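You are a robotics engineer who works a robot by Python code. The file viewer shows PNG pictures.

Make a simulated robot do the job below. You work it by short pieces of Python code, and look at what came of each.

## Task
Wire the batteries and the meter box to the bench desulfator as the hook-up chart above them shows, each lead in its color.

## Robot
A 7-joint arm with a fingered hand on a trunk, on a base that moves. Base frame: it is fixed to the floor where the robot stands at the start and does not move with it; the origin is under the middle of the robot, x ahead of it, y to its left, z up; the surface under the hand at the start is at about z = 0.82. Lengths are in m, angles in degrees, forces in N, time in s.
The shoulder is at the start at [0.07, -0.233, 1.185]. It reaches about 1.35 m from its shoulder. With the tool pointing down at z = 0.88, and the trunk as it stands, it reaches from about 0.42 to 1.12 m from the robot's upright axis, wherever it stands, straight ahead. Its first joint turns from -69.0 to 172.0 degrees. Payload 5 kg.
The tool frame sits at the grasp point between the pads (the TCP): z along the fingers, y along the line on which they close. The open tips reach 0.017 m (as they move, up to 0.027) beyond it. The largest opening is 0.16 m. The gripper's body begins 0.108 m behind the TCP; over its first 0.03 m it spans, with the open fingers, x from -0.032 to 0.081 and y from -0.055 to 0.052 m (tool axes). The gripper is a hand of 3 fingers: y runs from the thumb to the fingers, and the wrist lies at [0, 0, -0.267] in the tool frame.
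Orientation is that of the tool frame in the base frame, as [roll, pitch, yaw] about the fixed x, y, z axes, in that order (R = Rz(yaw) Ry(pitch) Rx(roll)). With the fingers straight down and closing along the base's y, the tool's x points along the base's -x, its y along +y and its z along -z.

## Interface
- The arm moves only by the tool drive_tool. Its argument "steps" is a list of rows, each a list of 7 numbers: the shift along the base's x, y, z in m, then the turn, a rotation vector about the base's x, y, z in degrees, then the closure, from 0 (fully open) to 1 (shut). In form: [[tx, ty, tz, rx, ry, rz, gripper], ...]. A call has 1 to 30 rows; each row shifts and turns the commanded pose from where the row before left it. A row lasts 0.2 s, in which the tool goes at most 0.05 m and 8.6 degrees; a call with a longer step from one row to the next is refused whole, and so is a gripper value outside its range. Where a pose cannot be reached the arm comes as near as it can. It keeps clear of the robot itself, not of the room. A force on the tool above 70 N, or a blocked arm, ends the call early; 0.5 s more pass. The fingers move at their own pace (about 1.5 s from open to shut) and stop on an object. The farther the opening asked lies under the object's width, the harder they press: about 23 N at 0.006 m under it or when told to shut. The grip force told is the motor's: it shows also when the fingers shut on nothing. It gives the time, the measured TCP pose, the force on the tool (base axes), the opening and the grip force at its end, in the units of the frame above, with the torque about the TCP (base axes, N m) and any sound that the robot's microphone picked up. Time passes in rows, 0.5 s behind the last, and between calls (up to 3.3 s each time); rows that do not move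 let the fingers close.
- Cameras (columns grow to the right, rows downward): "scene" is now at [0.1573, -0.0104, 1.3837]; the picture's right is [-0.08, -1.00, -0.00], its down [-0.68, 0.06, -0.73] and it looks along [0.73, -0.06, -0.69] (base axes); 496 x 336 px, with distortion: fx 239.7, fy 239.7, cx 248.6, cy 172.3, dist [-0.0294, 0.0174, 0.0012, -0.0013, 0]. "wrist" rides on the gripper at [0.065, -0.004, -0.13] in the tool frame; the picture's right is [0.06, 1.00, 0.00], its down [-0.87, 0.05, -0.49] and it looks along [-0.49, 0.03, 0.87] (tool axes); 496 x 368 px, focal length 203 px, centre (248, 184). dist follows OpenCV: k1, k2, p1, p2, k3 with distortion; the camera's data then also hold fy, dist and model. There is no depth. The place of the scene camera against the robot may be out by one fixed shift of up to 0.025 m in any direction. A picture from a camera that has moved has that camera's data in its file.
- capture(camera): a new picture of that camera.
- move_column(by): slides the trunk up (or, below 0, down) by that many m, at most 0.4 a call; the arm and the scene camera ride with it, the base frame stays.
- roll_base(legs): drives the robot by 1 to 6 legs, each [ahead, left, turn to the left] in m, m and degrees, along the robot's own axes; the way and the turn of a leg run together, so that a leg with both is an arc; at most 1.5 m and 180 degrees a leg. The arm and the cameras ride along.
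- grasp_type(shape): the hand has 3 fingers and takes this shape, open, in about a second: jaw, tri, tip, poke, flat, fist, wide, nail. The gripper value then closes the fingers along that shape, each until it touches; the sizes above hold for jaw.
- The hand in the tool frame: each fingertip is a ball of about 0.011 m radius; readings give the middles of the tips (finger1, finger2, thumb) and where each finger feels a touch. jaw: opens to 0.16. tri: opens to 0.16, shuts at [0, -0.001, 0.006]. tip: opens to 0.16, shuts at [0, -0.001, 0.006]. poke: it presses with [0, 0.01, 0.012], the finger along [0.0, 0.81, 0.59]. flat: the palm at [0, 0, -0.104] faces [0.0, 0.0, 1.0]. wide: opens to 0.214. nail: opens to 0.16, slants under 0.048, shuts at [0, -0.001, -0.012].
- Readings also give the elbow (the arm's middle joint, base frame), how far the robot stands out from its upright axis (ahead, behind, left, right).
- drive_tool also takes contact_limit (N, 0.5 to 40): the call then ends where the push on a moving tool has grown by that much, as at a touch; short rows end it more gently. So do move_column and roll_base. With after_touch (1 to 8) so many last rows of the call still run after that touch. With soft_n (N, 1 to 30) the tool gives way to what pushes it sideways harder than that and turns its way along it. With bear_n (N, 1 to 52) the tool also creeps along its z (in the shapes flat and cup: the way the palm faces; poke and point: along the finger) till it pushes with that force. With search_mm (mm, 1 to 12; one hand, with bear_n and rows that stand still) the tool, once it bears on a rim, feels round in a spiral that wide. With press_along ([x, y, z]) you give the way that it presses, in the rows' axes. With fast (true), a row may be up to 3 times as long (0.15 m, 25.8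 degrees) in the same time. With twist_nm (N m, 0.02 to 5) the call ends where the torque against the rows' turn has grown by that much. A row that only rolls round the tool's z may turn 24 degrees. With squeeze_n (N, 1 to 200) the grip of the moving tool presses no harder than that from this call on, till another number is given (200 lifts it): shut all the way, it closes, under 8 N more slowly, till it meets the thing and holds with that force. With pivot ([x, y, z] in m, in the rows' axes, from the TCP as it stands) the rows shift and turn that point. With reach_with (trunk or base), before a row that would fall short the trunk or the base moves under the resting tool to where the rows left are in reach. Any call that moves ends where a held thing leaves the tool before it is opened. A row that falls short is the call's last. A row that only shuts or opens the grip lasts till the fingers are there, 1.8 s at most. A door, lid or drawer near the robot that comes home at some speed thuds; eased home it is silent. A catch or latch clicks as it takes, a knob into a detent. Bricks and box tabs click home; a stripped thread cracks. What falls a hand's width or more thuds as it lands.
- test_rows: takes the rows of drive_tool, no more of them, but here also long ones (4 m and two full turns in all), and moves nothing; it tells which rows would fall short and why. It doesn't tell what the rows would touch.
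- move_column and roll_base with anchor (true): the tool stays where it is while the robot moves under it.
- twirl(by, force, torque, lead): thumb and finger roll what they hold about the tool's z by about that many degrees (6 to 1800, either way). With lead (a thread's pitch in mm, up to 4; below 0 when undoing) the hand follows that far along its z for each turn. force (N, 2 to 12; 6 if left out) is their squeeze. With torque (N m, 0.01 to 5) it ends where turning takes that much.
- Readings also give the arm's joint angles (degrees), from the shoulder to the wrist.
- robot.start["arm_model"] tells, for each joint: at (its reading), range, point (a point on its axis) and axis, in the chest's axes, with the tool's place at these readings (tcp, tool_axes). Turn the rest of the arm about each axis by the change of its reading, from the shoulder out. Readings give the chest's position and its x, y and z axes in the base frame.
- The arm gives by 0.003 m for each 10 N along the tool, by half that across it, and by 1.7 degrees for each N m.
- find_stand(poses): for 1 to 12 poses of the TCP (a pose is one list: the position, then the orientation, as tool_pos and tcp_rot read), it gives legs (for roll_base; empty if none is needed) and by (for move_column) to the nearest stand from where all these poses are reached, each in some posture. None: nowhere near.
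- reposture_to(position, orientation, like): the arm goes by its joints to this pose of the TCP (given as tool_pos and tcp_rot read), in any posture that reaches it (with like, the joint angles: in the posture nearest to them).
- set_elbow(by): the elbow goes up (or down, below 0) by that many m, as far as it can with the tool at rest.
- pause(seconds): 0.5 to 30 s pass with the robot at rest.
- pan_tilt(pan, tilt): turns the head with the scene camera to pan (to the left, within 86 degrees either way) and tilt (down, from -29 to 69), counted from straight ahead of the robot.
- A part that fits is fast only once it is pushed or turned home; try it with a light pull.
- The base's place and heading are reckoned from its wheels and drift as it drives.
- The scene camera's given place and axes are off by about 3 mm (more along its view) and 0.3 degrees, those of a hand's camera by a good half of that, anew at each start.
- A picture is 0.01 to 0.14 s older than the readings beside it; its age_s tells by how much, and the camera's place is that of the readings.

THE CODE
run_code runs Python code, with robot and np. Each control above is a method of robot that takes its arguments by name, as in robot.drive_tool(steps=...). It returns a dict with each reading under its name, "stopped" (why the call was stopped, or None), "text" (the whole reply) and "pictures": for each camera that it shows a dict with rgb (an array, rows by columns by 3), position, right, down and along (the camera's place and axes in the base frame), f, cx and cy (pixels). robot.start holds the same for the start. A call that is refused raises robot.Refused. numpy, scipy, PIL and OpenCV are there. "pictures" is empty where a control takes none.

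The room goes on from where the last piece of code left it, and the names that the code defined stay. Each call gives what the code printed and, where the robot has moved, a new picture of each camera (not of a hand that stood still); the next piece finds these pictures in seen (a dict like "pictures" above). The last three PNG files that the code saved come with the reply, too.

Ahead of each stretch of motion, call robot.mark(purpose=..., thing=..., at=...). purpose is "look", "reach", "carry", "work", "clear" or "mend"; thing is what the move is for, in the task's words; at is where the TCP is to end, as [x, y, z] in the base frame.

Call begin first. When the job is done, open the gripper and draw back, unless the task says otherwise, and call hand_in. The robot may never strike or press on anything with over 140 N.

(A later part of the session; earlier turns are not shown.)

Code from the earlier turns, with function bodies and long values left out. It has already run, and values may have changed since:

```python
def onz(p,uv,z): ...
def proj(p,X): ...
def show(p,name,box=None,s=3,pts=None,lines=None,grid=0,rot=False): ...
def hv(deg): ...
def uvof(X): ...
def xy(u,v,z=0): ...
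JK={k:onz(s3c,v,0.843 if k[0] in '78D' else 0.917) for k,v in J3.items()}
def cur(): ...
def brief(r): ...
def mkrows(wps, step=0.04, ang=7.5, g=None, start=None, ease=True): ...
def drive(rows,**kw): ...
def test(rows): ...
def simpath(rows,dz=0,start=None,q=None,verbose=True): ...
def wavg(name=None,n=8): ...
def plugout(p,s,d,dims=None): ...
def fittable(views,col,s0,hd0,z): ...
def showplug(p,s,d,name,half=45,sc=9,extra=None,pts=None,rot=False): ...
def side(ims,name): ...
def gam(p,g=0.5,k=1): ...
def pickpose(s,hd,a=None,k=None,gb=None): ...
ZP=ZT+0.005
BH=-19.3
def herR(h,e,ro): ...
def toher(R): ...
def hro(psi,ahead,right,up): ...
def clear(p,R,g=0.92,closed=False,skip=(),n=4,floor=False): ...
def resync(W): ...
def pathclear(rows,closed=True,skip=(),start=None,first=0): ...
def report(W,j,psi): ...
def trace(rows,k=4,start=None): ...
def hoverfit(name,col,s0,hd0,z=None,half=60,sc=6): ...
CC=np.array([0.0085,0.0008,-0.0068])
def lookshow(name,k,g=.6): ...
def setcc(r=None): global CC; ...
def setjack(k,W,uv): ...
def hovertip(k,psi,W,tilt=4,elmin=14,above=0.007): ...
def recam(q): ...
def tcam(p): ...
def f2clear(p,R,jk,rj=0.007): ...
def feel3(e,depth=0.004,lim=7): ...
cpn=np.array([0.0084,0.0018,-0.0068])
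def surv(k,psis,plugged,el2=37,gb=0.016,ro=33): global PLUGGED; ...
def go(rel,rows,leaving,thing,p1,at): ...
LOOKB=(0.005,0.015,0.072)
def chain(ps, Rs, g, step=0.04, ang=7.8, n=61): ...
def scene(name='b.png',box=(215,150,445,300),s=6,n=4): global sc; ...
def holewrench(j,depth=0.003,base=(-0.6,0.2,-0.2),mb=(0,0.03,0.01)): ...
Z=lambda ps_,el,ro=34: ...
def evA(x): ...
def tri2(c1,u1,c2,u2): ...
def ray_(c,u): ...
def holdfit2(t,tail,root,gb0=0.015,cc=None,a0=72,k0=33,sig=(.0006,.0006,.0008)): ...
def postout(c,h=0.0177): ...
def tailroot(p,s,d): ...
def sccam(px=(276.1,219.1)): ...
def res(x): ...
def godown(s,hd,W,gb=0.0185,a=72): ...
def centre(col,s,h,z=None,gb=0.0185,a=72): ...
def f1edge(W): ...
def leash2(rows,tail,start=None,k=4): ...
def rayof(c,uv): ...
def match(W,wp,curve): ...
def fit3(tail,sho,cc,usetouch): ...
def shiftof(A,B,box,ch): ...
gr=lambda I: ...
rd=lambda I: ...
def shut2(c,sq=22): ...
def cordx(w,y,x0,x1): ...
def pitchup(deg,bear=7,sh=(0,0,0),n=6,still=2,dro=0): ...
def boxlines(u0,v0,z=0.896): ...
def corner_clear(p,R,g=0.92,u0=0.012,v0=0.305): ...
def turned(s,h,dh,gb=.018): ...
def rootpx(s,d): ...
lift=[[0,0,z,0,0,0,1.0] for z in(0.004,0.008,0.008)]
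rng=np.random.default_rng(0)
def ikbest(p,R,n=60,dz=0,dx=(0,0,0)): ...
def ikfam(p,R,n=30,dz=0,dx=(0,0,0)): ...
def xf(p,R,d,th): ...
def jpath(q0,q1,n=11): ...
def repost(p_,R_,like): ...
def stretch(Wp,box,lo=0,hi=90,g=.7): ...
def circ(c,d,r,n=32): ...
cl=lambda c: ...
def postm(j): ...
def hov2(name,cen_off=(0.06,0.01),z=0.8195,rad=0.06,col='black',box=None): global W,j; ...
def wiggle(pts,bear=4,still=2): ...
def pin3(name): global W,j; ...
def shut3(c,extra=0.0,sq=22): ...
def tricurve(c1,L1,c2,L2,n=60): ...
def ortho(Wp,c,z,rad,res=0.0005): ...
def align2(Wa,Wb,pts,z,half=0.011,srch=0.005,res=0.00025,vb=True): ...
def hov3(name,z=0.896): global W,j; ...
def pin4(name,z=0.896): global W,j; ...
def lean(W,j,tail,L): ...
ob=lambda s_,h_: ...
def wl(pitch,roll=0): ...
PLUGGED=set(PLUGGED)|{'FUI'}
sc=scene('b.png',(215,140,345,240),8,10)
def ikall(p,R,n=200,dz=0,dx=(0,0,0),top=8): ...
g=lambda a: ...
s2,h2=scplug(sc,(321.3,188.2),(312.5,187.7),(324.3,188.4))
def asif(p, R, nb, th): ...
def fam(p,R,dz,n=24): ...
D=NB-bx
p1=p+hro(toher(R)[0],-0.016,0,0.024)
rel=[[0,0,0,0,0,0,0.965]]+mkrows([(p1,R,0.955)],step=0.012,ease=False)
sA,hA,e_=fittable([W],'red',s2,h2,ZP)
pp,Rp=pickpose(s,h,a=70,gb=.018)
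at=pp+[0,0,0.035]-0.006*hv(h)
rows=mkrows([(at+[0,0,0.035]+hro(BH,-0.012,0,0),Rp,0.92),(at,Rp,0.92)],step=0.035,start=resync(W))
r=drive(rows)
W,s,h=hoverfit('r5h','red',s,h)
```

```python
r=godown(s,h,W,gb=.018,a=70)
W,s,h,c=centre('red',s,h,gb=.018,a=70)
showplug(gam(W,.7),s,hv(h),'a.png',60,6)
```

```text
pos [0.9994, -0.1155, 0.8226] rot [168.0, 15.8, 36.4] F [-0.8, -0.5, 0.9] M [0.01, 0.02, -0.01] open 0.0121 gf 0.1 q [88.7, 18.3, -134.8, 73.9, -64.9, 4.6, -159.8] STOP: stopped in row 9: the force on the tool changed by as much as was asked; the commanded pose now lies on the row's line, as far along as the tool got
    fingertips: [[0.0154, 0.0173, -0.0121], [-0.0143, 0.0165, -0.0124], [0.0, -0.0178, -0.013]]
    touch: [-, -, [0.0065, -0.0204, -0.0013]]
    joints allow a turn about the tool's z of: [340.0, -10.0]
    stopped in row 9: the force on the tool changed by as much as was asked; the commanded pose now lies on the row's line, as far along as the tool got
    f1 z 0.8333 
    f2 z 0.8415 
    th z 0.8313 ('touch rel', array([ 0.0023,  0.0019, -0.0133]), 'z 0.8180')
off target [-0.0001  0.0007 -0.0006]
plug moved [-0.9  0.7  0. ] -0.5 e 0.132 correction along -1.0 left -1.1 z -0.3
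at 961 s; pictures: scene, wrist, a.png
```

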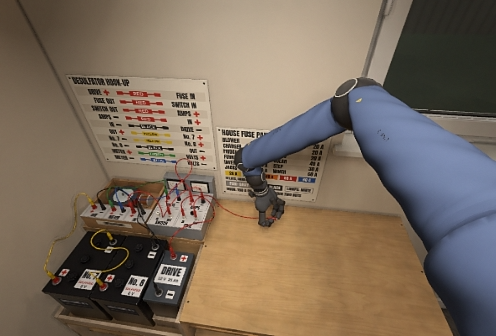

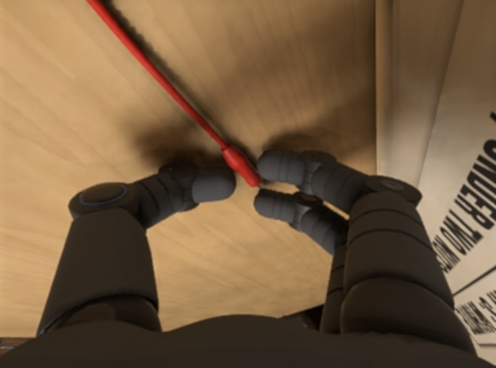

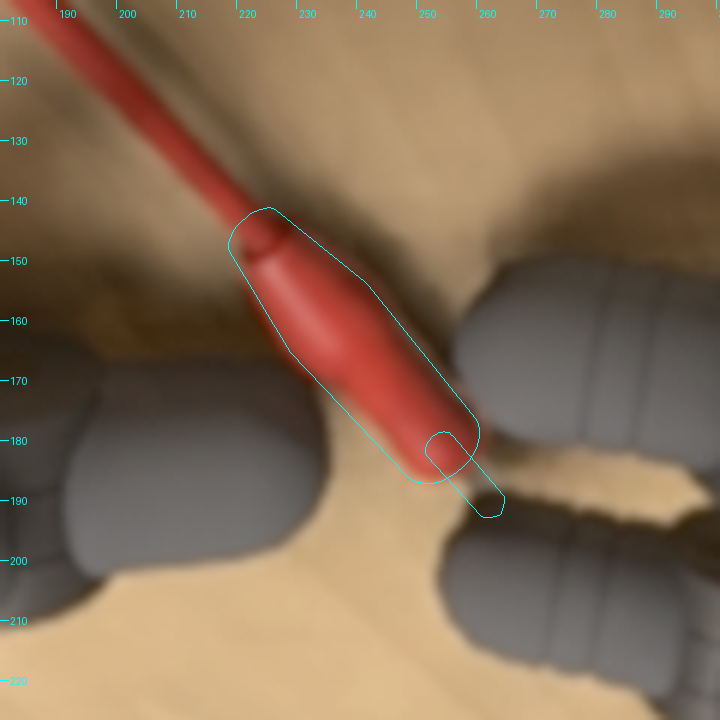

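```python
r=shut3(c,0.0004)
W=wavg('r5g0',12)
side([show(gam(W,.5),None,(218,130,284,206),10,grid=5)],'a.png')
surv('SWI',[-10,-5,0,5,10,15],PLUGGED,38,0.016)
print({kk:np.round(uvof(JK[kk]),3).tolist() for kk in('SWI','SWO','IN-','FUO','FUI','V+','V-','A+')})
```

```text
pos [0.9984, -0.1151, 0.8217] rot [167.9, 15.7, 36.3] F [0.4, -1.1, 2.9] M [0.01, -0.06, -0.01] open 0.0017 gf 21.9 q [88.5, 18.2, -134.8, 73.7, -64.8, 4.5, -159.6] STOP: None
    mean force: [0.71, -0.64, 2.32]
    fingertips: [[0.015, 0.0125, -0.0127], [-0.0146, 0.0051, -0.0143], [0.0007, -0.0091, -0.0156]]
    touch: [[0.0134, 0.0058, -0.0081], [-0.0085, 0.0049, -0.0109], [0.005, -0.0019, -0.0089]]
    joints allow a turn about the tool's z of: [340.0, -10.0]
    f1 z 0.8321 ('touch rel', array([-0.0058,  0.0026, -0.0052]), 'z 0.8269')
    f2 z 0.8401 ('touch rel', array([ 0.0043,  0.0025, -0.0049]), 'z 0.8352')
    th z 0.8344 ('touch rel', array([ 0.0072, -0.0052, -0.006 ]), 'z 0.8283')
GAP 0.0216
SWI -10 | entry boxes:6(f2m) IN-plug:14(thm) SWOplug:15(f1m) | home boxes:4(f2m) IN-plug:9(thm) SWOplug:16(f1m) | open boxes:-2(f2m) IN-plug:7(thm)
SWI -5 | entry boxes:5(f2p) SWOplug:12(f1m) IN-plug:15(thm) | home boxes:4(f2m) IN-plug:10(thm) SWOplug:13(f1m) | open boxes:-2(f2m) IN-plug:8(thm)
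SWI 0 | entry boxes:4(f2p) SWOplug:9(f1m) SWO:16(f1m) | home boxes:4(f2m) SWOplug:10(f1m) IN-plug:12(thm) | open boxes:-2(f2m) SWOplug:8(f1m)
SWI 5 | entry boxes:3(f2p) SWOplug:6(f1m) SWO:15(f1m) | home boxes:4(f2m) SWOplug:7(f1m) SWO:10(f1m) | open boxes:-2(f2m) SWOplug:5(f1m)
SWI 10 | entry boxes:3(f2p) SWOplug:4(f1m) SWO:13(f1m) | home boxes:4(f2m) SWOplug:4(f1m) SWO:8(f1m) | open boxes:-2(f2m) SWOplug:2(f1m)
SWI 15 | entry SWOplug:1(f1m) boxes:3(f2p) SWO:12(f1m) | home SWOplug:2(f1m) boxes:4(f2m) SWO:6(f1m) | open boxes:-2(f2m) SWOplug:-1(f1m)
{'SWI': [0.209, 0.352, 0.914], 'SWO': [0.158, 0.352, 0.914], 'IN-': [0.28, 0.353, 0.914], 'FUO': [0.047, 0.353, 0.914], 'FUI': [0.098, 0.352, 0.914], 'V+': [0.209, 0.452, 0.914], 'V-': [0.157, 0.453, 0.914], 'A+': [0.097, 0.452, 0.914]}
at 962 s; pictures: scene, wrist, a.png
```

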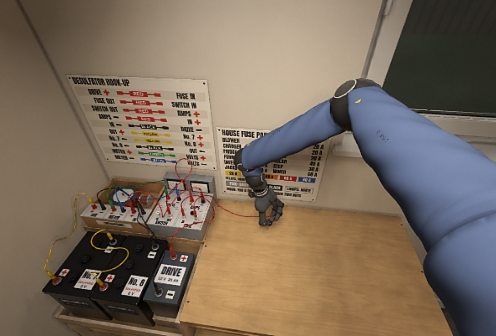

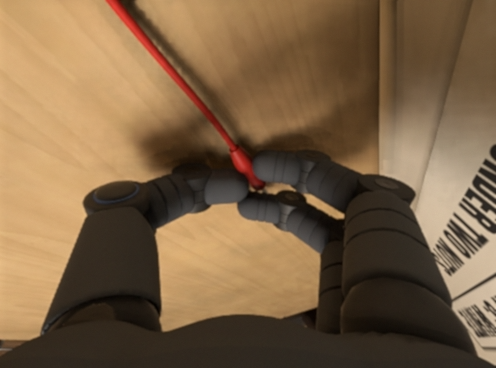

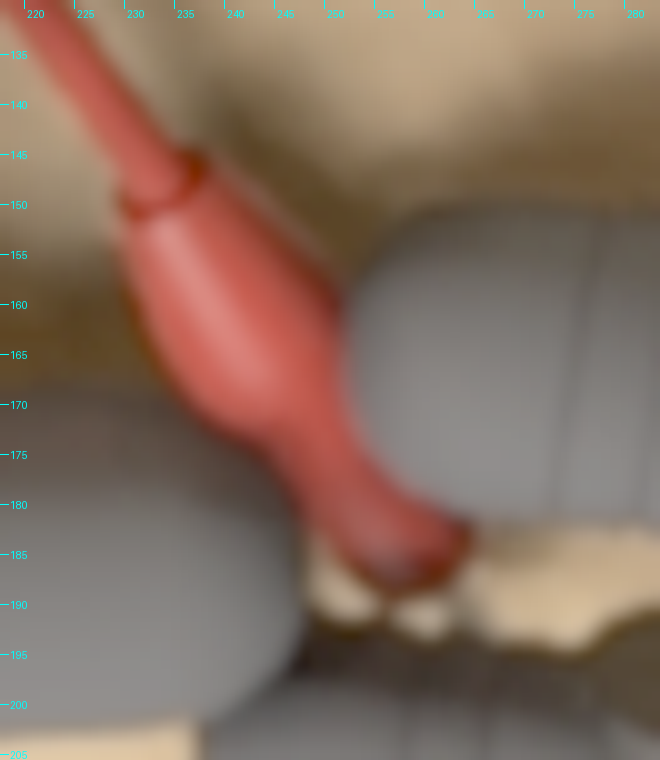

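```python
k='SWI';psi=-3+BH
p,R=cur()
Rl=herR(psi,21,34);pl=JK[k]+[0,0,0.032]-Rl@cpn+hro(psi,*LOOKB)
pa=p+np.sum(np.array(lift)[:,:3],0)
for el,up in((19,0.028),(38,0.015)):
    R_=herR(psi,el,34);p_=JK[k]+[0,0,up]-R_@cpn;print([(a,round(b[0]*1e3),b[1]) for a,b in clear(p_,R_,closed=True,skip=(k,),n=8)],fam(p_,R_,0))
ps=[pa,xy(-0.225,0.41,0.99),xy(-0.09,0.32,1.14),xy(0.08,0.275,1.17),xy(0.185,0.305,1.10),pl]
best=[]
for it in range(30):
    d_=rng.normal(0,1,(4,2))*[8,8]*(it>0);kn=np.array([(85,98),(62,68),(32,42),(8,27)])+d_
    rows=chain(ps,[R]+[Z(*x) for x in kn]+[Rl],1.0);q,w=simpath(lift+rows,verbose=False)
    best.append((-1000*w[0]+min(w[1],12)-0.3*len(rows),len(rows),np.round(q),w,kn,rows))
print(best[0][:5])
best.sort(key=lambda x:-x[0]);print(best[0][:5]);rows=best[0][5]
print(pathclear(rows,True,(),(pa,R)));test(lift+rows);trace(rows,3,start=(pa,R))
```

```text
[('boxes', 4, 'f2p'), ('SWOplug', 11, 'f1m'), ('IN-plug', 17, 'thm'), ('SWO', 18, 'f1m'), ('toggle', 24, 'f1d'), ('8-plug', 28, 'f2p'), ('IN-', 39, 'thm'), ('IN+plug', 55, 'thp')] ([62, -4, -103, 69, -17, -96, -108], 19)
[('boxes', 4, 'f2m'), ('IN-plug', 11, 'thm'), ('SWOplug', 12, 'f1m'), ('SWO', 14, 'f1m'), ('toggle', 16, 'f1d'), ('IN-', 30, 'thm'), ('8-plug', 36, 'f2p'), ('IN+plug', 48, 'thp')] ([53, -1, -80, 72, -23, -91, -119], 22)
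(np.float64(-49.52726466066903), 23, array([  88.,  -23., -137.,   66.,  -84.,  -43.,  -14.]), (np.float64(0.04262726466066903), np.float64(0.0)), array([[85., 98.],
       [62., 68.],
       [32., 42.],
       [ 8., 27.]]))
(np.float64(1.7692771012726558), 26, array([  62.,    1.,  -93.,   79.,  -21., -100., -111.]), (np.float64(2.7363560836361067e-13), np.float64(9.569277101546291)), array([[ 80.6919, 110.5003],
       [ 53.0978,  74.745 ],
       [ 46.8843,  35.6272],
       [  9.6635,   7.3455]]))
(0, ('Bwall', (0.0297, 'f1p')))
29 every row is in reach
fingertips at the last pose, as now bent (base frame): [[1.055, 0.35, 1.018], [1.055, 0.375, 1.0], [1.062, 0.375, 1.019]]
   2 [-0.25  0.43  0.93] head -94 el 69 roll -146
   5 [-0.2   0.39  1.03] head -102 el 74 roll -142
   8 [-0.14  0.34  1.11] head 16 el 88 roll -9
   11 [-0.06  0.31  1.15] head 54 el 67 roll 37
   14 [0.05 0.28 1.17] head 51 el 44 roll 36
   17 [0.11 0.27 1.16] head 39 el 24 roll 32
   20 [0.16 0.28 1.13] head 22 el 9 roll 32
   23 [0.19 0.33 1.06] head 3 el 14 roll 34
   25 [0.2  0.36 1.01] head -3 el 21 roll 34
at 962 s; pictures: scene, wrist
```

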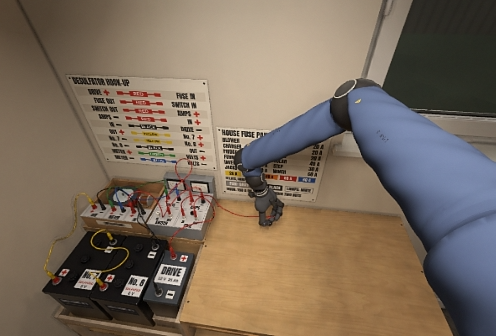

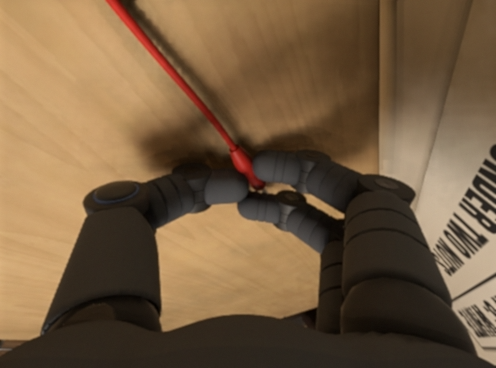

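```python
best=[]
for it in range(120):
    zz=rng.uniform(1.08,1.16)
    kn=np.array([(82,104),(60,68),(40,36),(12,18)])+rng.normal(0,1,(4,2))*[7,7]
    ps=[pa,xy(-0.225,0.41,0.98),xy(-0.09,0.32,zz-0.025),xy(0.08,0.275,zz),xy(0.185,0.305,min(1.09,zz-0.03)),pl]
    rows=chain(ps,[R]+[Z(*x) for x in kn]+[Rl],1.0);q,w=simpath(lift+rows,verbose=False)
    best.append((-1000*w[0]+min(w[1],12)-0.5*len(rows)+20*(zz-1.1),len(rows),np.round(q),w,kn,rows,zz))
best.sort(key=lambda x:-x[0])
for b in best[:4]:print(np.round(b[0],1),b[1],b[2],np.round(b[3],3),np.round(b[4]).tolist(),round(b[6],3))
rows=best[0][5];simpath(lift+rows)
print(pathclear(rows,True,(),(pa,R),3));test(lift+rows)
```

```text
1.0 22 [  61.   -1.  -88.   77.  -41. -101.  -97.] [ 0.    11.183] [[80.0, 88.0], [61.0, 59.0], [41.0, 44.0], [24.0, 22.0]] 1.139
0.9 22 [  63.    1.  -97.   79.   -8. -100. -122.] [ 0.    11.183] [[75.0, 93.0], [53.0, 60.0], [46.0, 28.0], [19.0, 18.0]] 1.136
0.7 23 [  62.    1.  -93.   78.  -22. -100. -111.] [ 0.    11.183] [[80.0, 95.0], [64.0, 65.0], [50.0, 30.0], [16.0, 24.0]] 1.149
0.5 22 [  61.    0.  -91.   78.  -30. -100. -105.] [ 0.    11.183] [[78.0, 102.0], [66.0, 58.0], [38.0, 32.0], [16.0, 19.0]] 1.114
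   [  88.   18. -134.   73.  -66.    4. -161.] 0.0 11
   [  88.   19. -133.   73.  -66.    4. -161.] 0.0 11
   [  89.   19. -133.   74.  -67.    4. -161.] 0.0 11
   [  91.   21. -132.   77.  -66.    4. -159.] 0.0 13
   [  94.   25. -129.   83.  -64.    5. -156.] 0.0 16
   [  96.   30. -126.   88.  -62.    5. -152.] 0.0 20
   [  97.   34. -123.   93.  -60.    5. -148.] 0.0 24
   [  98.   37. -120.   98.  -58.    3. -144.] 0.0 26
   [  99.   41. -117.  104.  -56.    0. -139.] 0.0 28
   [  99.   43. -114.  108.  -53.   -4. -134.] 0.0 31
   [  98.   44. -112.  113.  -51.   -8. -129.] 0.0 31
   [  97.   44. -109.  117.  -50.  -14. -123.] 0.0 27
   [  96.   42. -107.  119.  -49.  -20. -116.] 0.0 25
   [  96.   39. -106.  120.  -50.  -26. -108.] 0.0 24
   [  95.   34. -106.  120.  -52.  -31. -100.] 0.0 24
   [  96.   28. -106.  119.  -54.  -36.  -92.] 0.0 25
   [  96.   22. -107.  118.  -57.  -43.  -82.] 0.0 26
   [  95.   17. -109.  116.  -59.  -52.  -74.] 0.0 25
   [  92.   11. -110.  111.  -62.  -61.  -67.] 0.0 22
   [  87.    7. -108.  105.  -67.  -71.  -63.] 0.0 17
   [  77.    6. -100.   99.  -71.  -83.  -66.] 0.0 13
   [ 68.   6. -93.  93. -63. -92. -79.] 0.0 21
   [ 64.   4. -89.  87. -54. -97. -88.] 0.0 18
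   [  61.    1.  -88.   80.  -46. -100.  -94.] 0.0 15
   [  61.   -1.  -88.   77.  -41. -101.  -97.] 0.0 14
(21, ('SWOplug', (0.0404, 'f2m')))
25 every row is in reach
fingertips at the last pose, as now bent (base frame): [[1.055, 0.349, 1.018], [1.055, 0.375, 1.0], [1.062, 0.375, 1.019]]
at 962 s; pictures: scene, wrist
```

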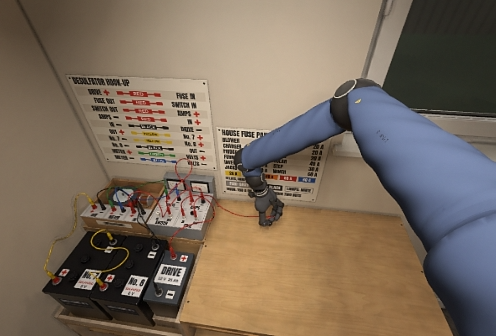

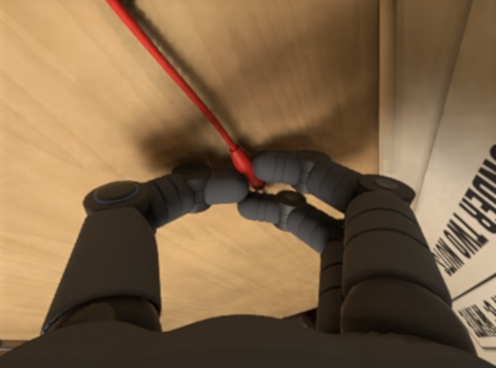

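```python
robot.mark(purpose="carry",thing="red plug of the FUSE OUT lead to SWITCH IN",at=list(map(float,JK[k]+[0,0,0.032]-Rl@cpn)))
r=drive(lift+rows)
W=lookshow('r5l',k)
show(gam(W,.7),'c.png',s=2.5,grid=20)
scene('b.png',(90,130,250,280),8,8)
```

```text
pos [1.0716, 0.3638, 1.0102] rot [-124.6, -50.4, -84.5] F [0.0, 0.8, 0.6] M [0.01, -0.06, 0.01] open 0.0 gf 10.5 q [57.6, -3.4, -80.4, 72.9, -65.3, -104.4, -77.8] STOP: None
    fingertips: [[0.0149, 0.012, -0.0113], [-0.0152, 0.004, -0.0147], [0.0006, -0.009, -0.0142]]
    touch: [[0.0108, 0.0052, -0.0079], -, [0.0051, -0.002, -0.0079]]
    joints allow a turn about the tool's z of: [360.0, -100.0]
jack predicted [283.3251 236.9755]
noise 0.6907407856137642
at 968 s; pictures: scene, wrist, a.png, c.png, b.png
```

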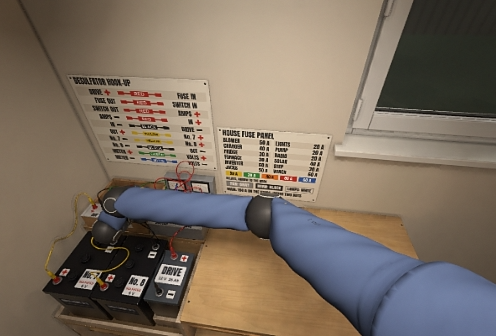

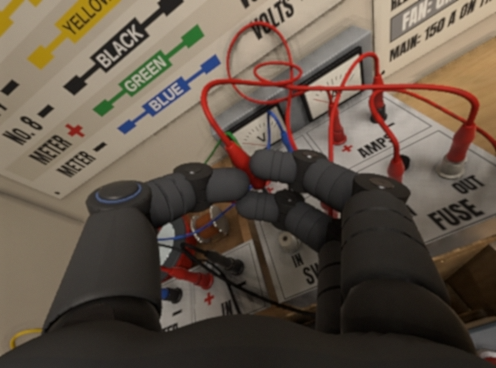

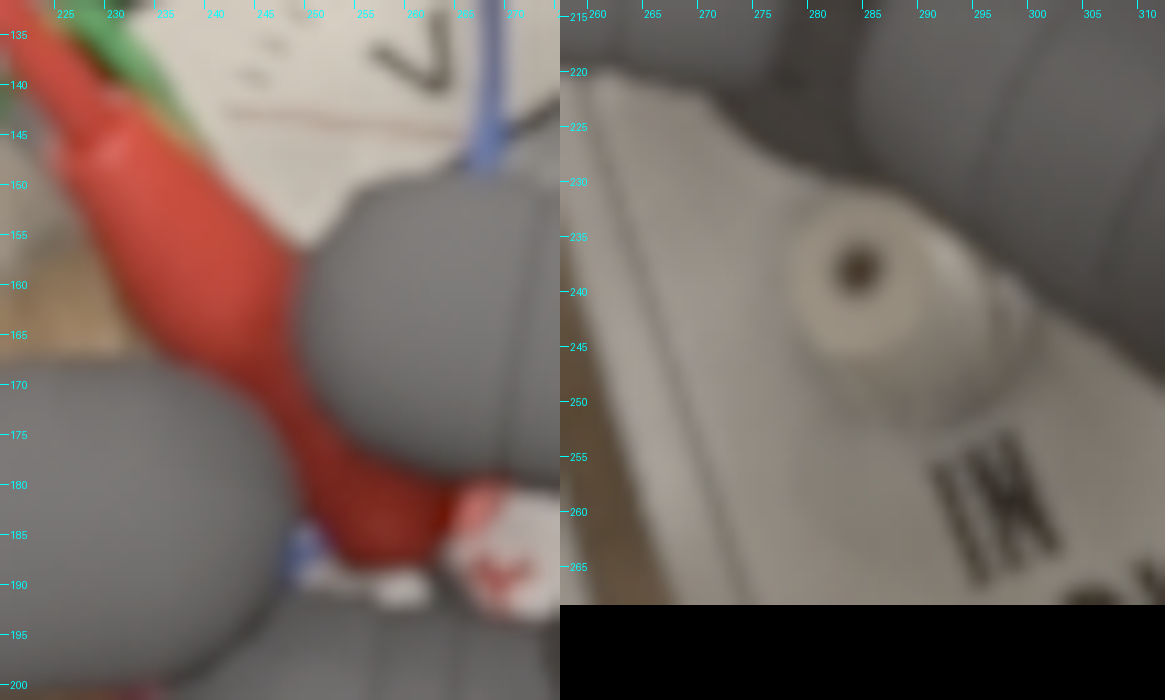

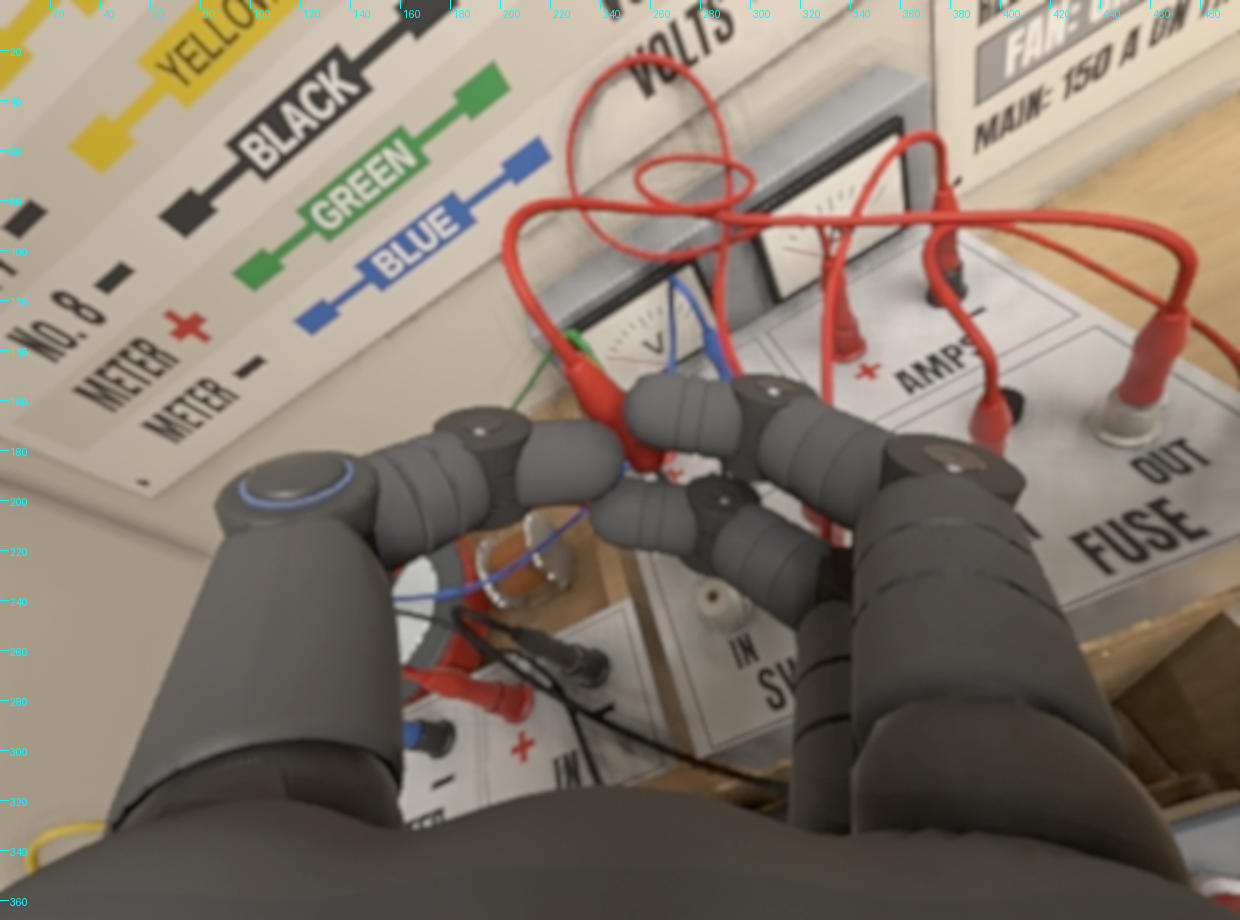

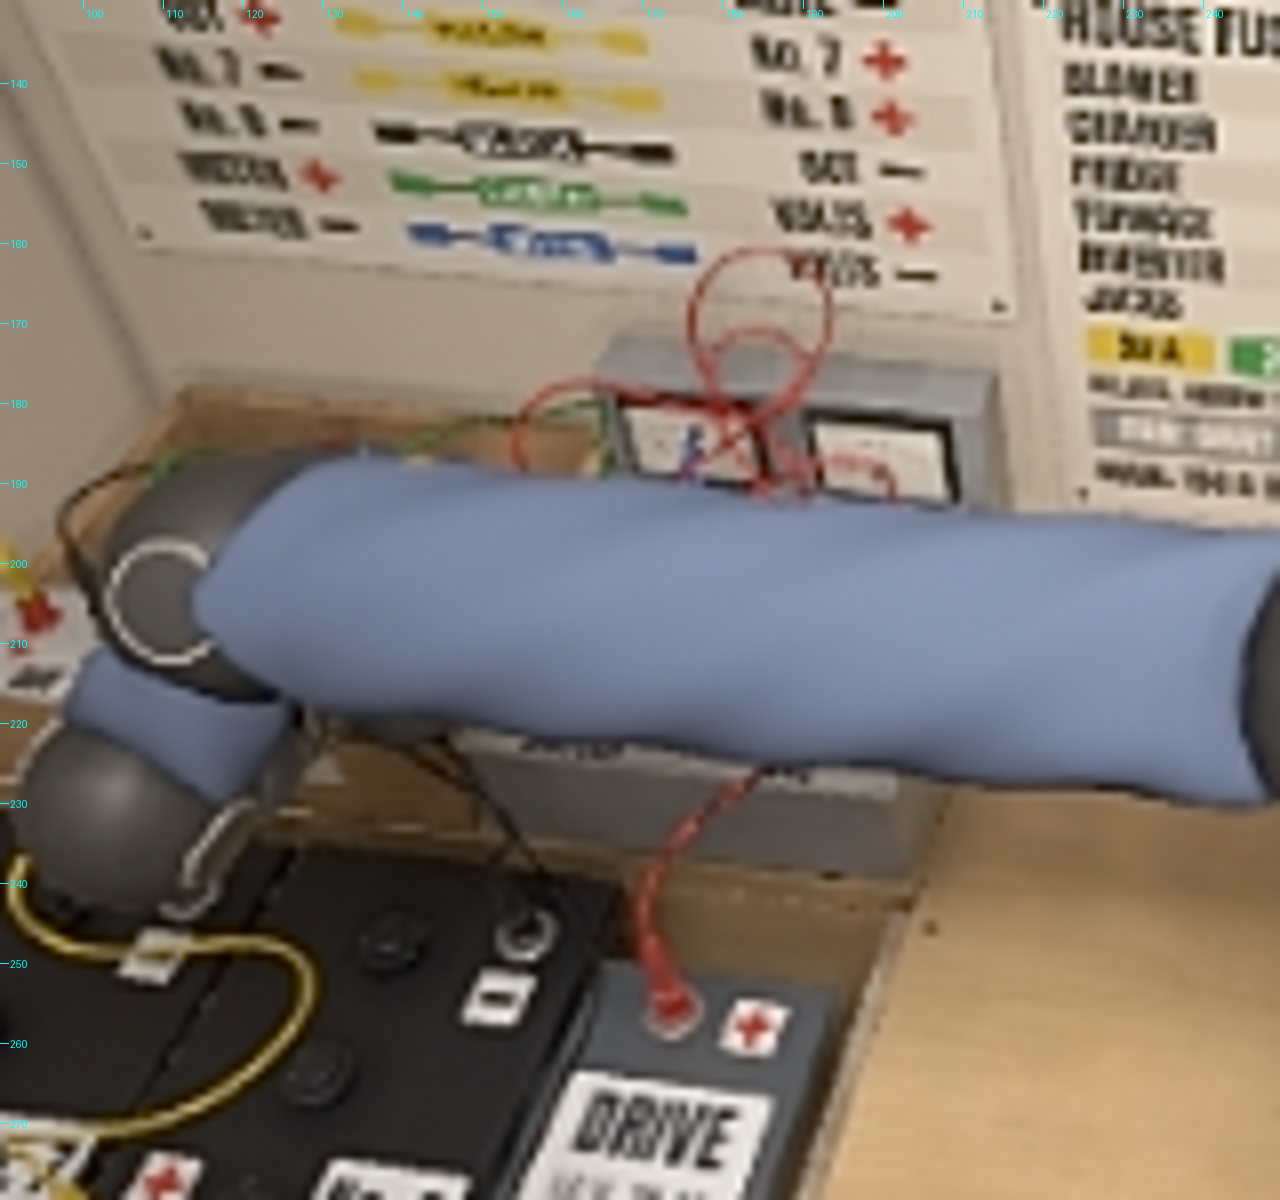

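```python
setcc();HS,HD=holdfit2(tcam(W),np.array([229.3,144.5]),np.array([262.4,187.5]),gb0=.0165)
setjack(k,W,(284.5,238.1));W0=W
rows,ph,Ri=hovertip(k,psi,W,tilt=3,elmin=19,above=0.011)
q,w=simpath(rows,verbose=False);print(np.round(q),w,toher(Ri));test(rows)
MK=[onz(W0,px,0.896) for px in((297,261),(310,273),(355,147),(346,148),(210,298))]
print([np.round(uvof(m),3) for m in MK])
Wh=dict(W);Wh['tp']=ph;Wh['tR']=Ri;Wh=recam(Wh);print([np.round(proj(Wh,m)) for m in MK])
side([show(gam(W,.5),None,(218,130,284,206),10,grid=5,lines=list(plugout(tcam(W),HS,HD))),show(gam(W,.5),None,(260,217,312,267),12,grid=5,lines=postm(JK[k])[:2])],'a.png')
```

```text
hold [ 0.0085  0.0019 -0.0068 75.3109 34.5276  0.0164] res [ 0.9  1.2  0.5 -0.  -0.2  0.2 -0.3  0.2] tip [-0.0173  0.0197  0.0014]
SWI moved mm [-1.8 -0.1  0. ]
el 19 [('boxes', (0.0022, 'f2p')), ('SWOplug', (0.0105, 'f1m')), ('SWO', (0.0155, 'f1m')), ('IN-plug', (0.0166, 'thm'))]
[ 62.  -4. -98.  70. -35. -97. -93.] (np.float64(6.336169646877775e-16), np.float64(13.344406406453984)) [-22.3     19.      34.5276]
5 every row is in reach
fingertips at the last pose, as now bent (base frame): [[1.057, 0.366, 0.957], [1.057, 0.391, 0.939], [1.065, 0.39, 0.957]]
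[array([0.209, 0.331, 0.896]), array([0.201, 0.315, 0.896]), array([0.088, 0.426, 0.896]), array([0.096, 0.431, 0.896]), array([0.32 , 0.332, 0.896])]
[array([290., 232.]), array([306., 245.]), array([363., 100.]), array([352., 103.]), array([183., 282.])]
at 968 s; pictures: scene, wrist, a.png
```

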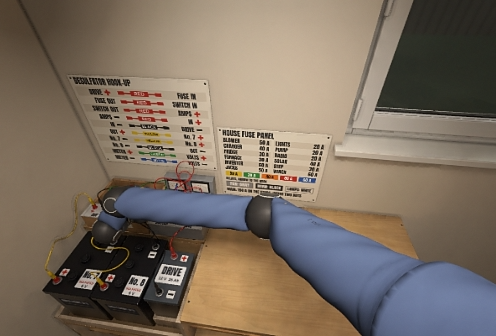

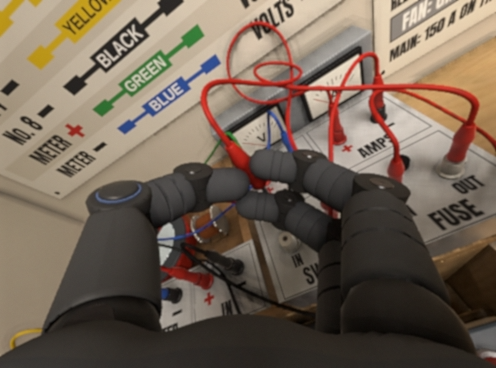

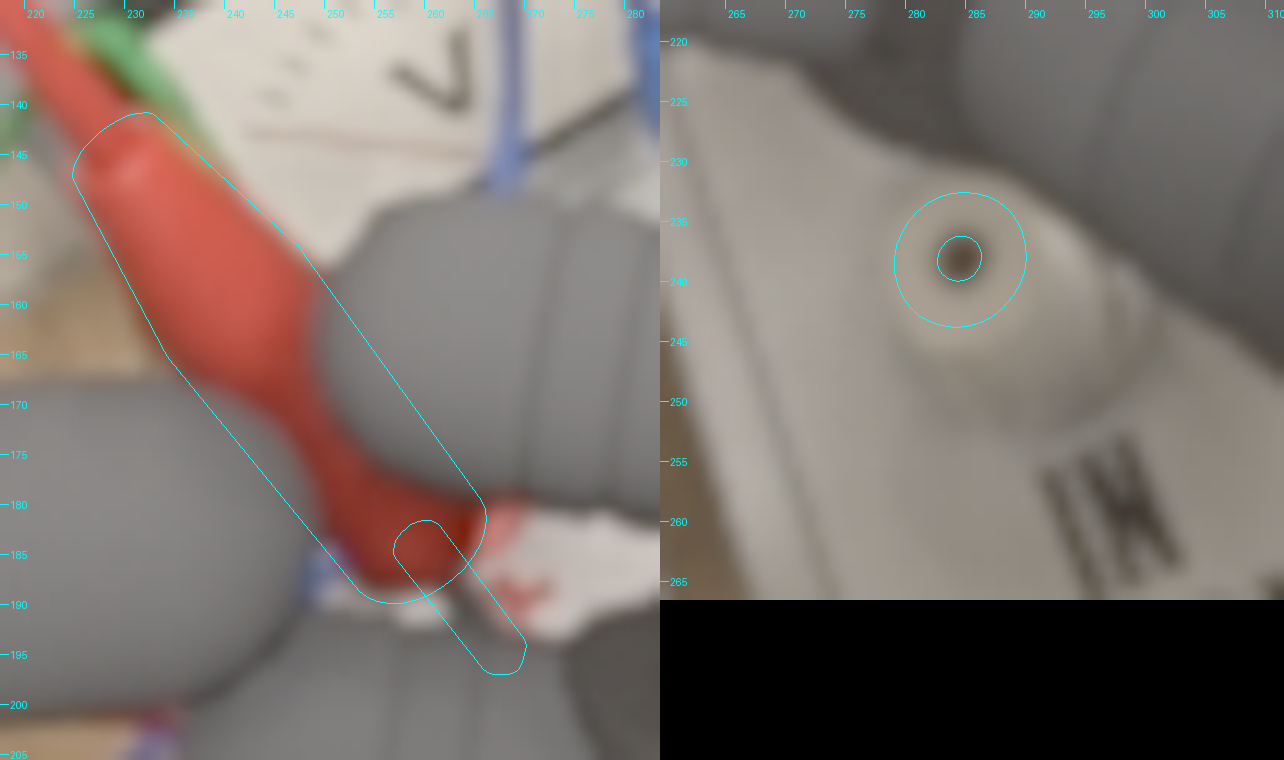

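```python
ph=ph+hro(psi,-0.0015,-0.0008,0)
rows=mkrows([(ph+[0,0,0.02],Ri),(ph,Ri)],step=0.02,start=resync(W))
r=drive(rows,contact_limit=6)
W=wavg('r5v',16)
show(gam(W,.6),'c.png',s=2.5,grid=20,lines=postm(JK[k])[:2],pts=MK)
e=report(W,JK[k],psi)
dx=align2(W0,W,MK,0.896,half=0.009)
```

```text
pos [1.0708, 0.3824, 0.9481] rot [-121.4, -51.0, -86.6] F [0.2, -0.1, 0.5] M [-0.01, 0.06, -0.03] open 0.0 gf 9.6 q [60.8, -7.2, -93.4, 64.8, -60.6, -97.7, -71.0] STOP: None
    fingertips: [[0.0141, 0.0114, -0.0107], [-0.015, 0.0043, -0.014], [0.0002, -0.0087, -0.013]]
    touch: [[0.0112, 0.0047, -0.0072], -, [0.0052, -0.0024, -0.0081]]
    joints allow a turn about the tool's z of: [360.0, -120.0]
tip->jack ahead 3.0 right 2.2 down 10.2 mm pin lean ahead -4.4 right -0.0 deg
  patch [0.209 0.331] [-2.54  4.86] ncc 0.37
  patch [0.201 0.315] [-1.27 -0.61] ncc 0.51
  patch [0.088 0.426] [-1.5   0.26] ncc 0.99
  patch [0.096 0.431] [-1.5   0.26] ncc 0.99
  patch [0.32  0.332] [-1.59 -0.77] ncc 0.99
at 972 s; pictures: scene, wrist, c.png
```

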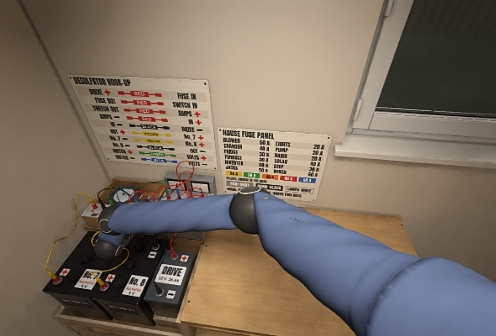

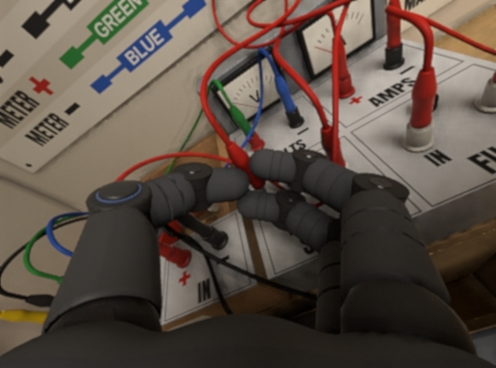

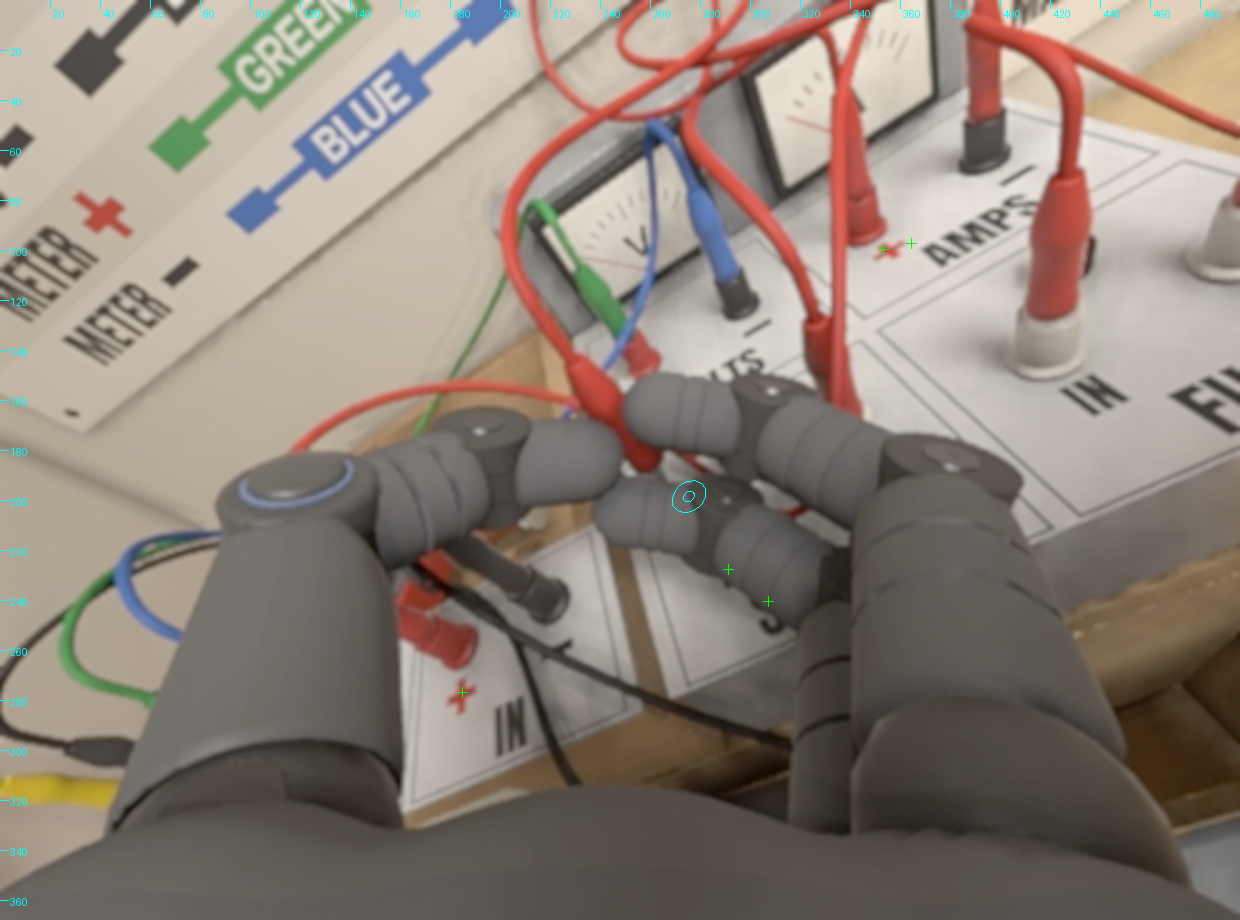

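```python
MK=[xy(0.096,0.431,0.896),xy(0.32,0.332,0.896),onz(W0,(282,296),0.896)]
print(np.round(uvof(MK[2]),3))
e=hov3(None)
setcc();a_,b_=holdfit2(tcam(W),np.array([229.3,144.3]),np.array([262.2,187.3]),gb0=.0165)
```

```text
[0.236 0.306 0.896]
  patch [0.096 0.431] [-1.5   0.26] ncc 0.99
  patch [0.32  0.332] [-1.59 -0.77] ncc 0.99
  patch [0.236 0.306] [-1.43 -0.29] ncc 0.93
tip->jack ahead 1.7 right 3.0 down 10.2 mm pin lean ahead -4.4 right -0.0 deg
(np.float64(11.8), 'f2m')
hold [ 0.0087  0.0017 -0.0066 75.1418 34.3355  0.0166] res [ 1.   1.3  0.6  0.  -0.3  0.2 -0.3  0.3] tip [-0.0173  0.0195  0.0017]
at 972 s; pictures: a.png
```

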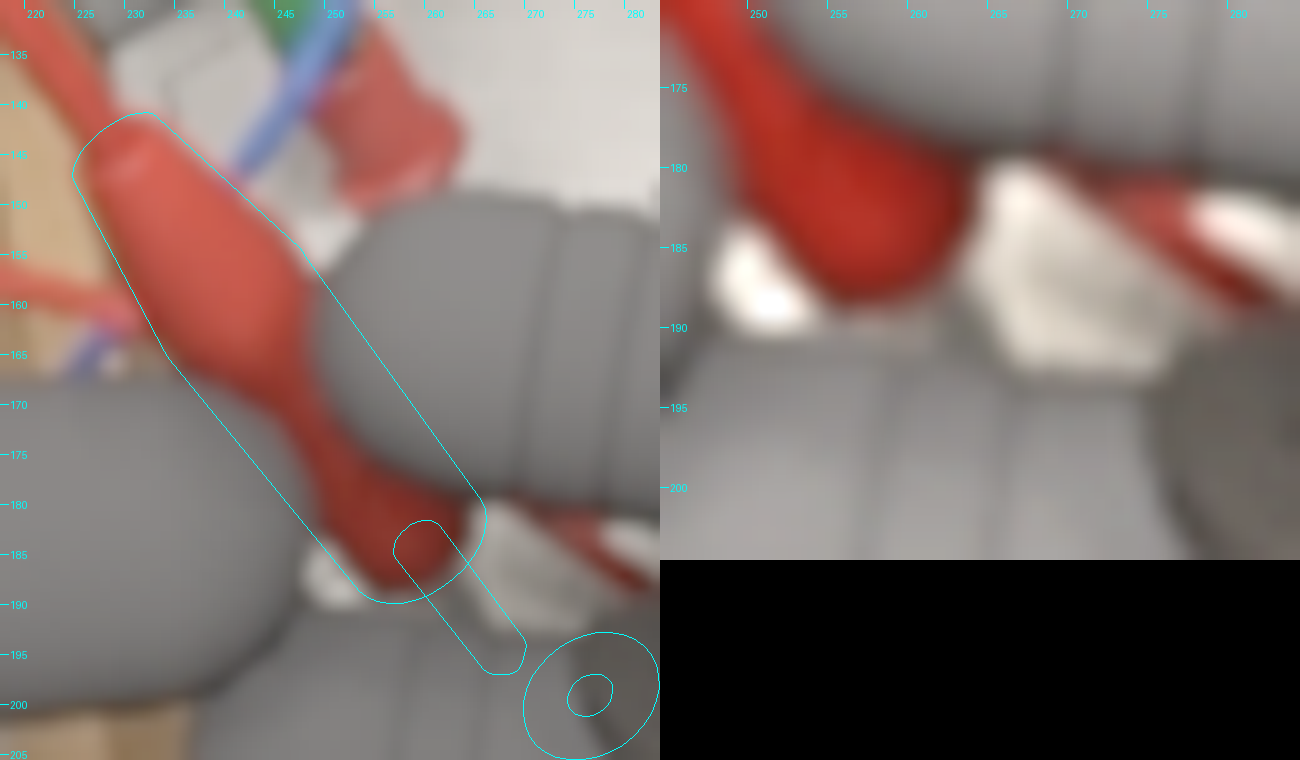

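```python
robot.mark(purpose="carry",thing="red plug into SWITCH IN",at=list(map(float,cur()[0]+e-[0,0,0.002])))
r=feel3(e+hro(psi,-0.0016,-0.0012,0),0.002,5)
e=hov3('r5f')
```

```text
pos [1.0724, 0.3799, 0.9367] rot [-121.7, -51.0, -86.4] F [-0.1, -1.0, 2.9] M [-0.06, 0.06, -0.03] open 0.0 gf 15.4 q [61.1, -7.4, -95.3, 63.9, -59.8, -96.2, -70.3] STOP: None
    fingertips: [[0.0141, 0.0114, -0.0107], [-0.015, 0.0043, -0.014], [0.0002, -0.0087, -0.013]]
    touch: [[0.0114, 0.0054, -0.0081], -, [0.0051, -0.0019, -0.0075]]
    joints allow a turn about the tool's z of: [360.0, -120.0]
  patch [0.096 0.431] [-0.87 -0.22] ncc 0.72
  patch [0.32  0.332] [-0.64 -0.31] ncc 0.99
  patch [0.236 0.306] [-0.64 -0.31] ncc 0.93
tip->jack ahead 0.4 right 0.3 down -1.3 mm pin lean ahead -4.5 right -0.0 deg
(np.float64(3.0), 'f2d')
at 974 s; pictures: scene, wrist, a.png
```

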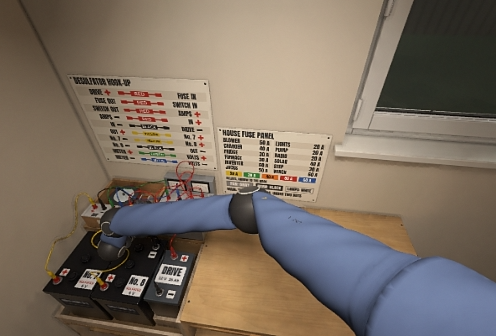

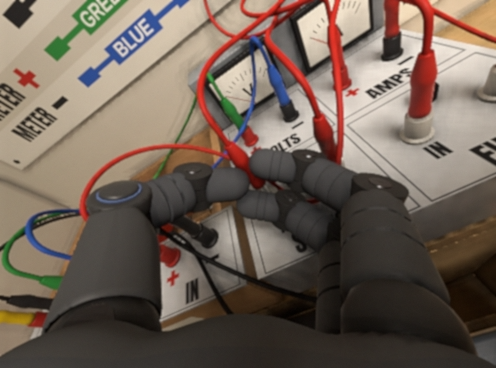

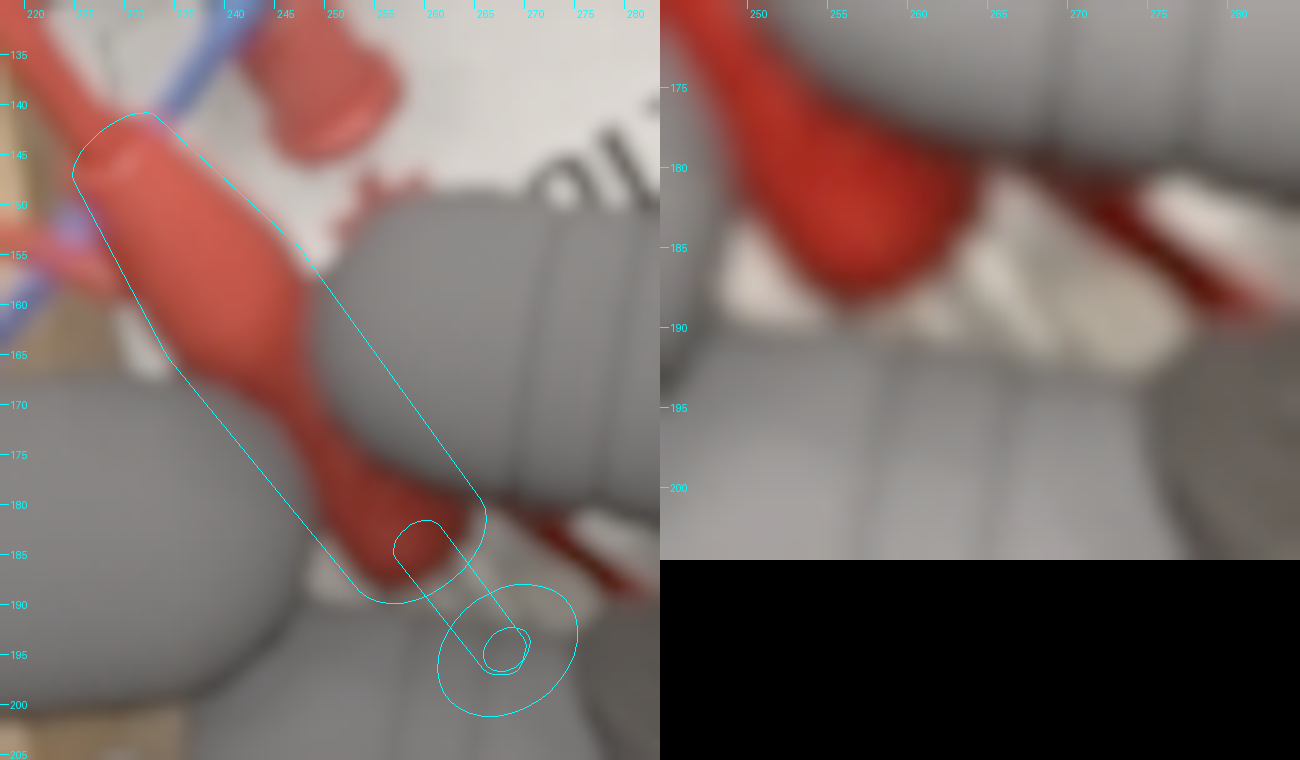

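```python
robot.mark(purpose="work",thing="press the red plug home in SWITCH IN",at=list(map(float,cur()[0]-[0,0,0.012])))
pitchup(8,3,sh=hro(psi,-0.0015,0,0),n=5,still=1)
MK=MK[1:]
W=wavg('r5f2',20);dx=align2(W0,W,MK,0.896);j=JK[k]+dx;print(f2clear(W['tp'],W['tR'],j))
pw=W['tp']+W['tR']@CC;print('pinch rel jack',np.round([(pw-j)@hv(psi),(pw-j)@hv(psi-90),pw[2]-j[2]],4));holewrench(j)
side([show(gam(W,.5),None,(218,130,284,206),10,grid=5,lines=postm(j)[:2]),show(stretch(W,None,hi=130),None,(248,170,288,205),18,grid=5)],'a.png')
```

```text
pos [1.0699, 0.3794, 0.9355] rot [-131.8, -47.5, -78.7] F [2.8, -0.1, 4.6] M [-0.03, -0.06, -0.01] open 0.0 gf 21.7 q [59.3, -6.1, -87.8, 65.5, -63.2, -93.5, -73.2] STOP: None
    fingertips: [[0.0141, 0.0114, -0.0107], [-0.0154, 0.0021, -0.0149], [0.0002, -0.0087, -0.013]]
    touch: [[0.0113, 0.0041, -0.0067], -, [0.0037, -0.0017, -0.0073]]
    joints allow a turn about the tool's z of: [360.0, -120.0]
  patch [0.32  0.332] [-0.08 -0.24] ncc 0.99
  patch [0.236 0.306] [-0.08 -0.24] ncc 0.97
(np.float64(6.1), 'f2d')
pinch rel jack [ 0.0011 -0.0012  0.0301]
F [ 3.4 -0.3  4.8] M at hole [-0.    -0.032 -0.037]
at 975 s; pictures: scene, wrist, a.png
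```

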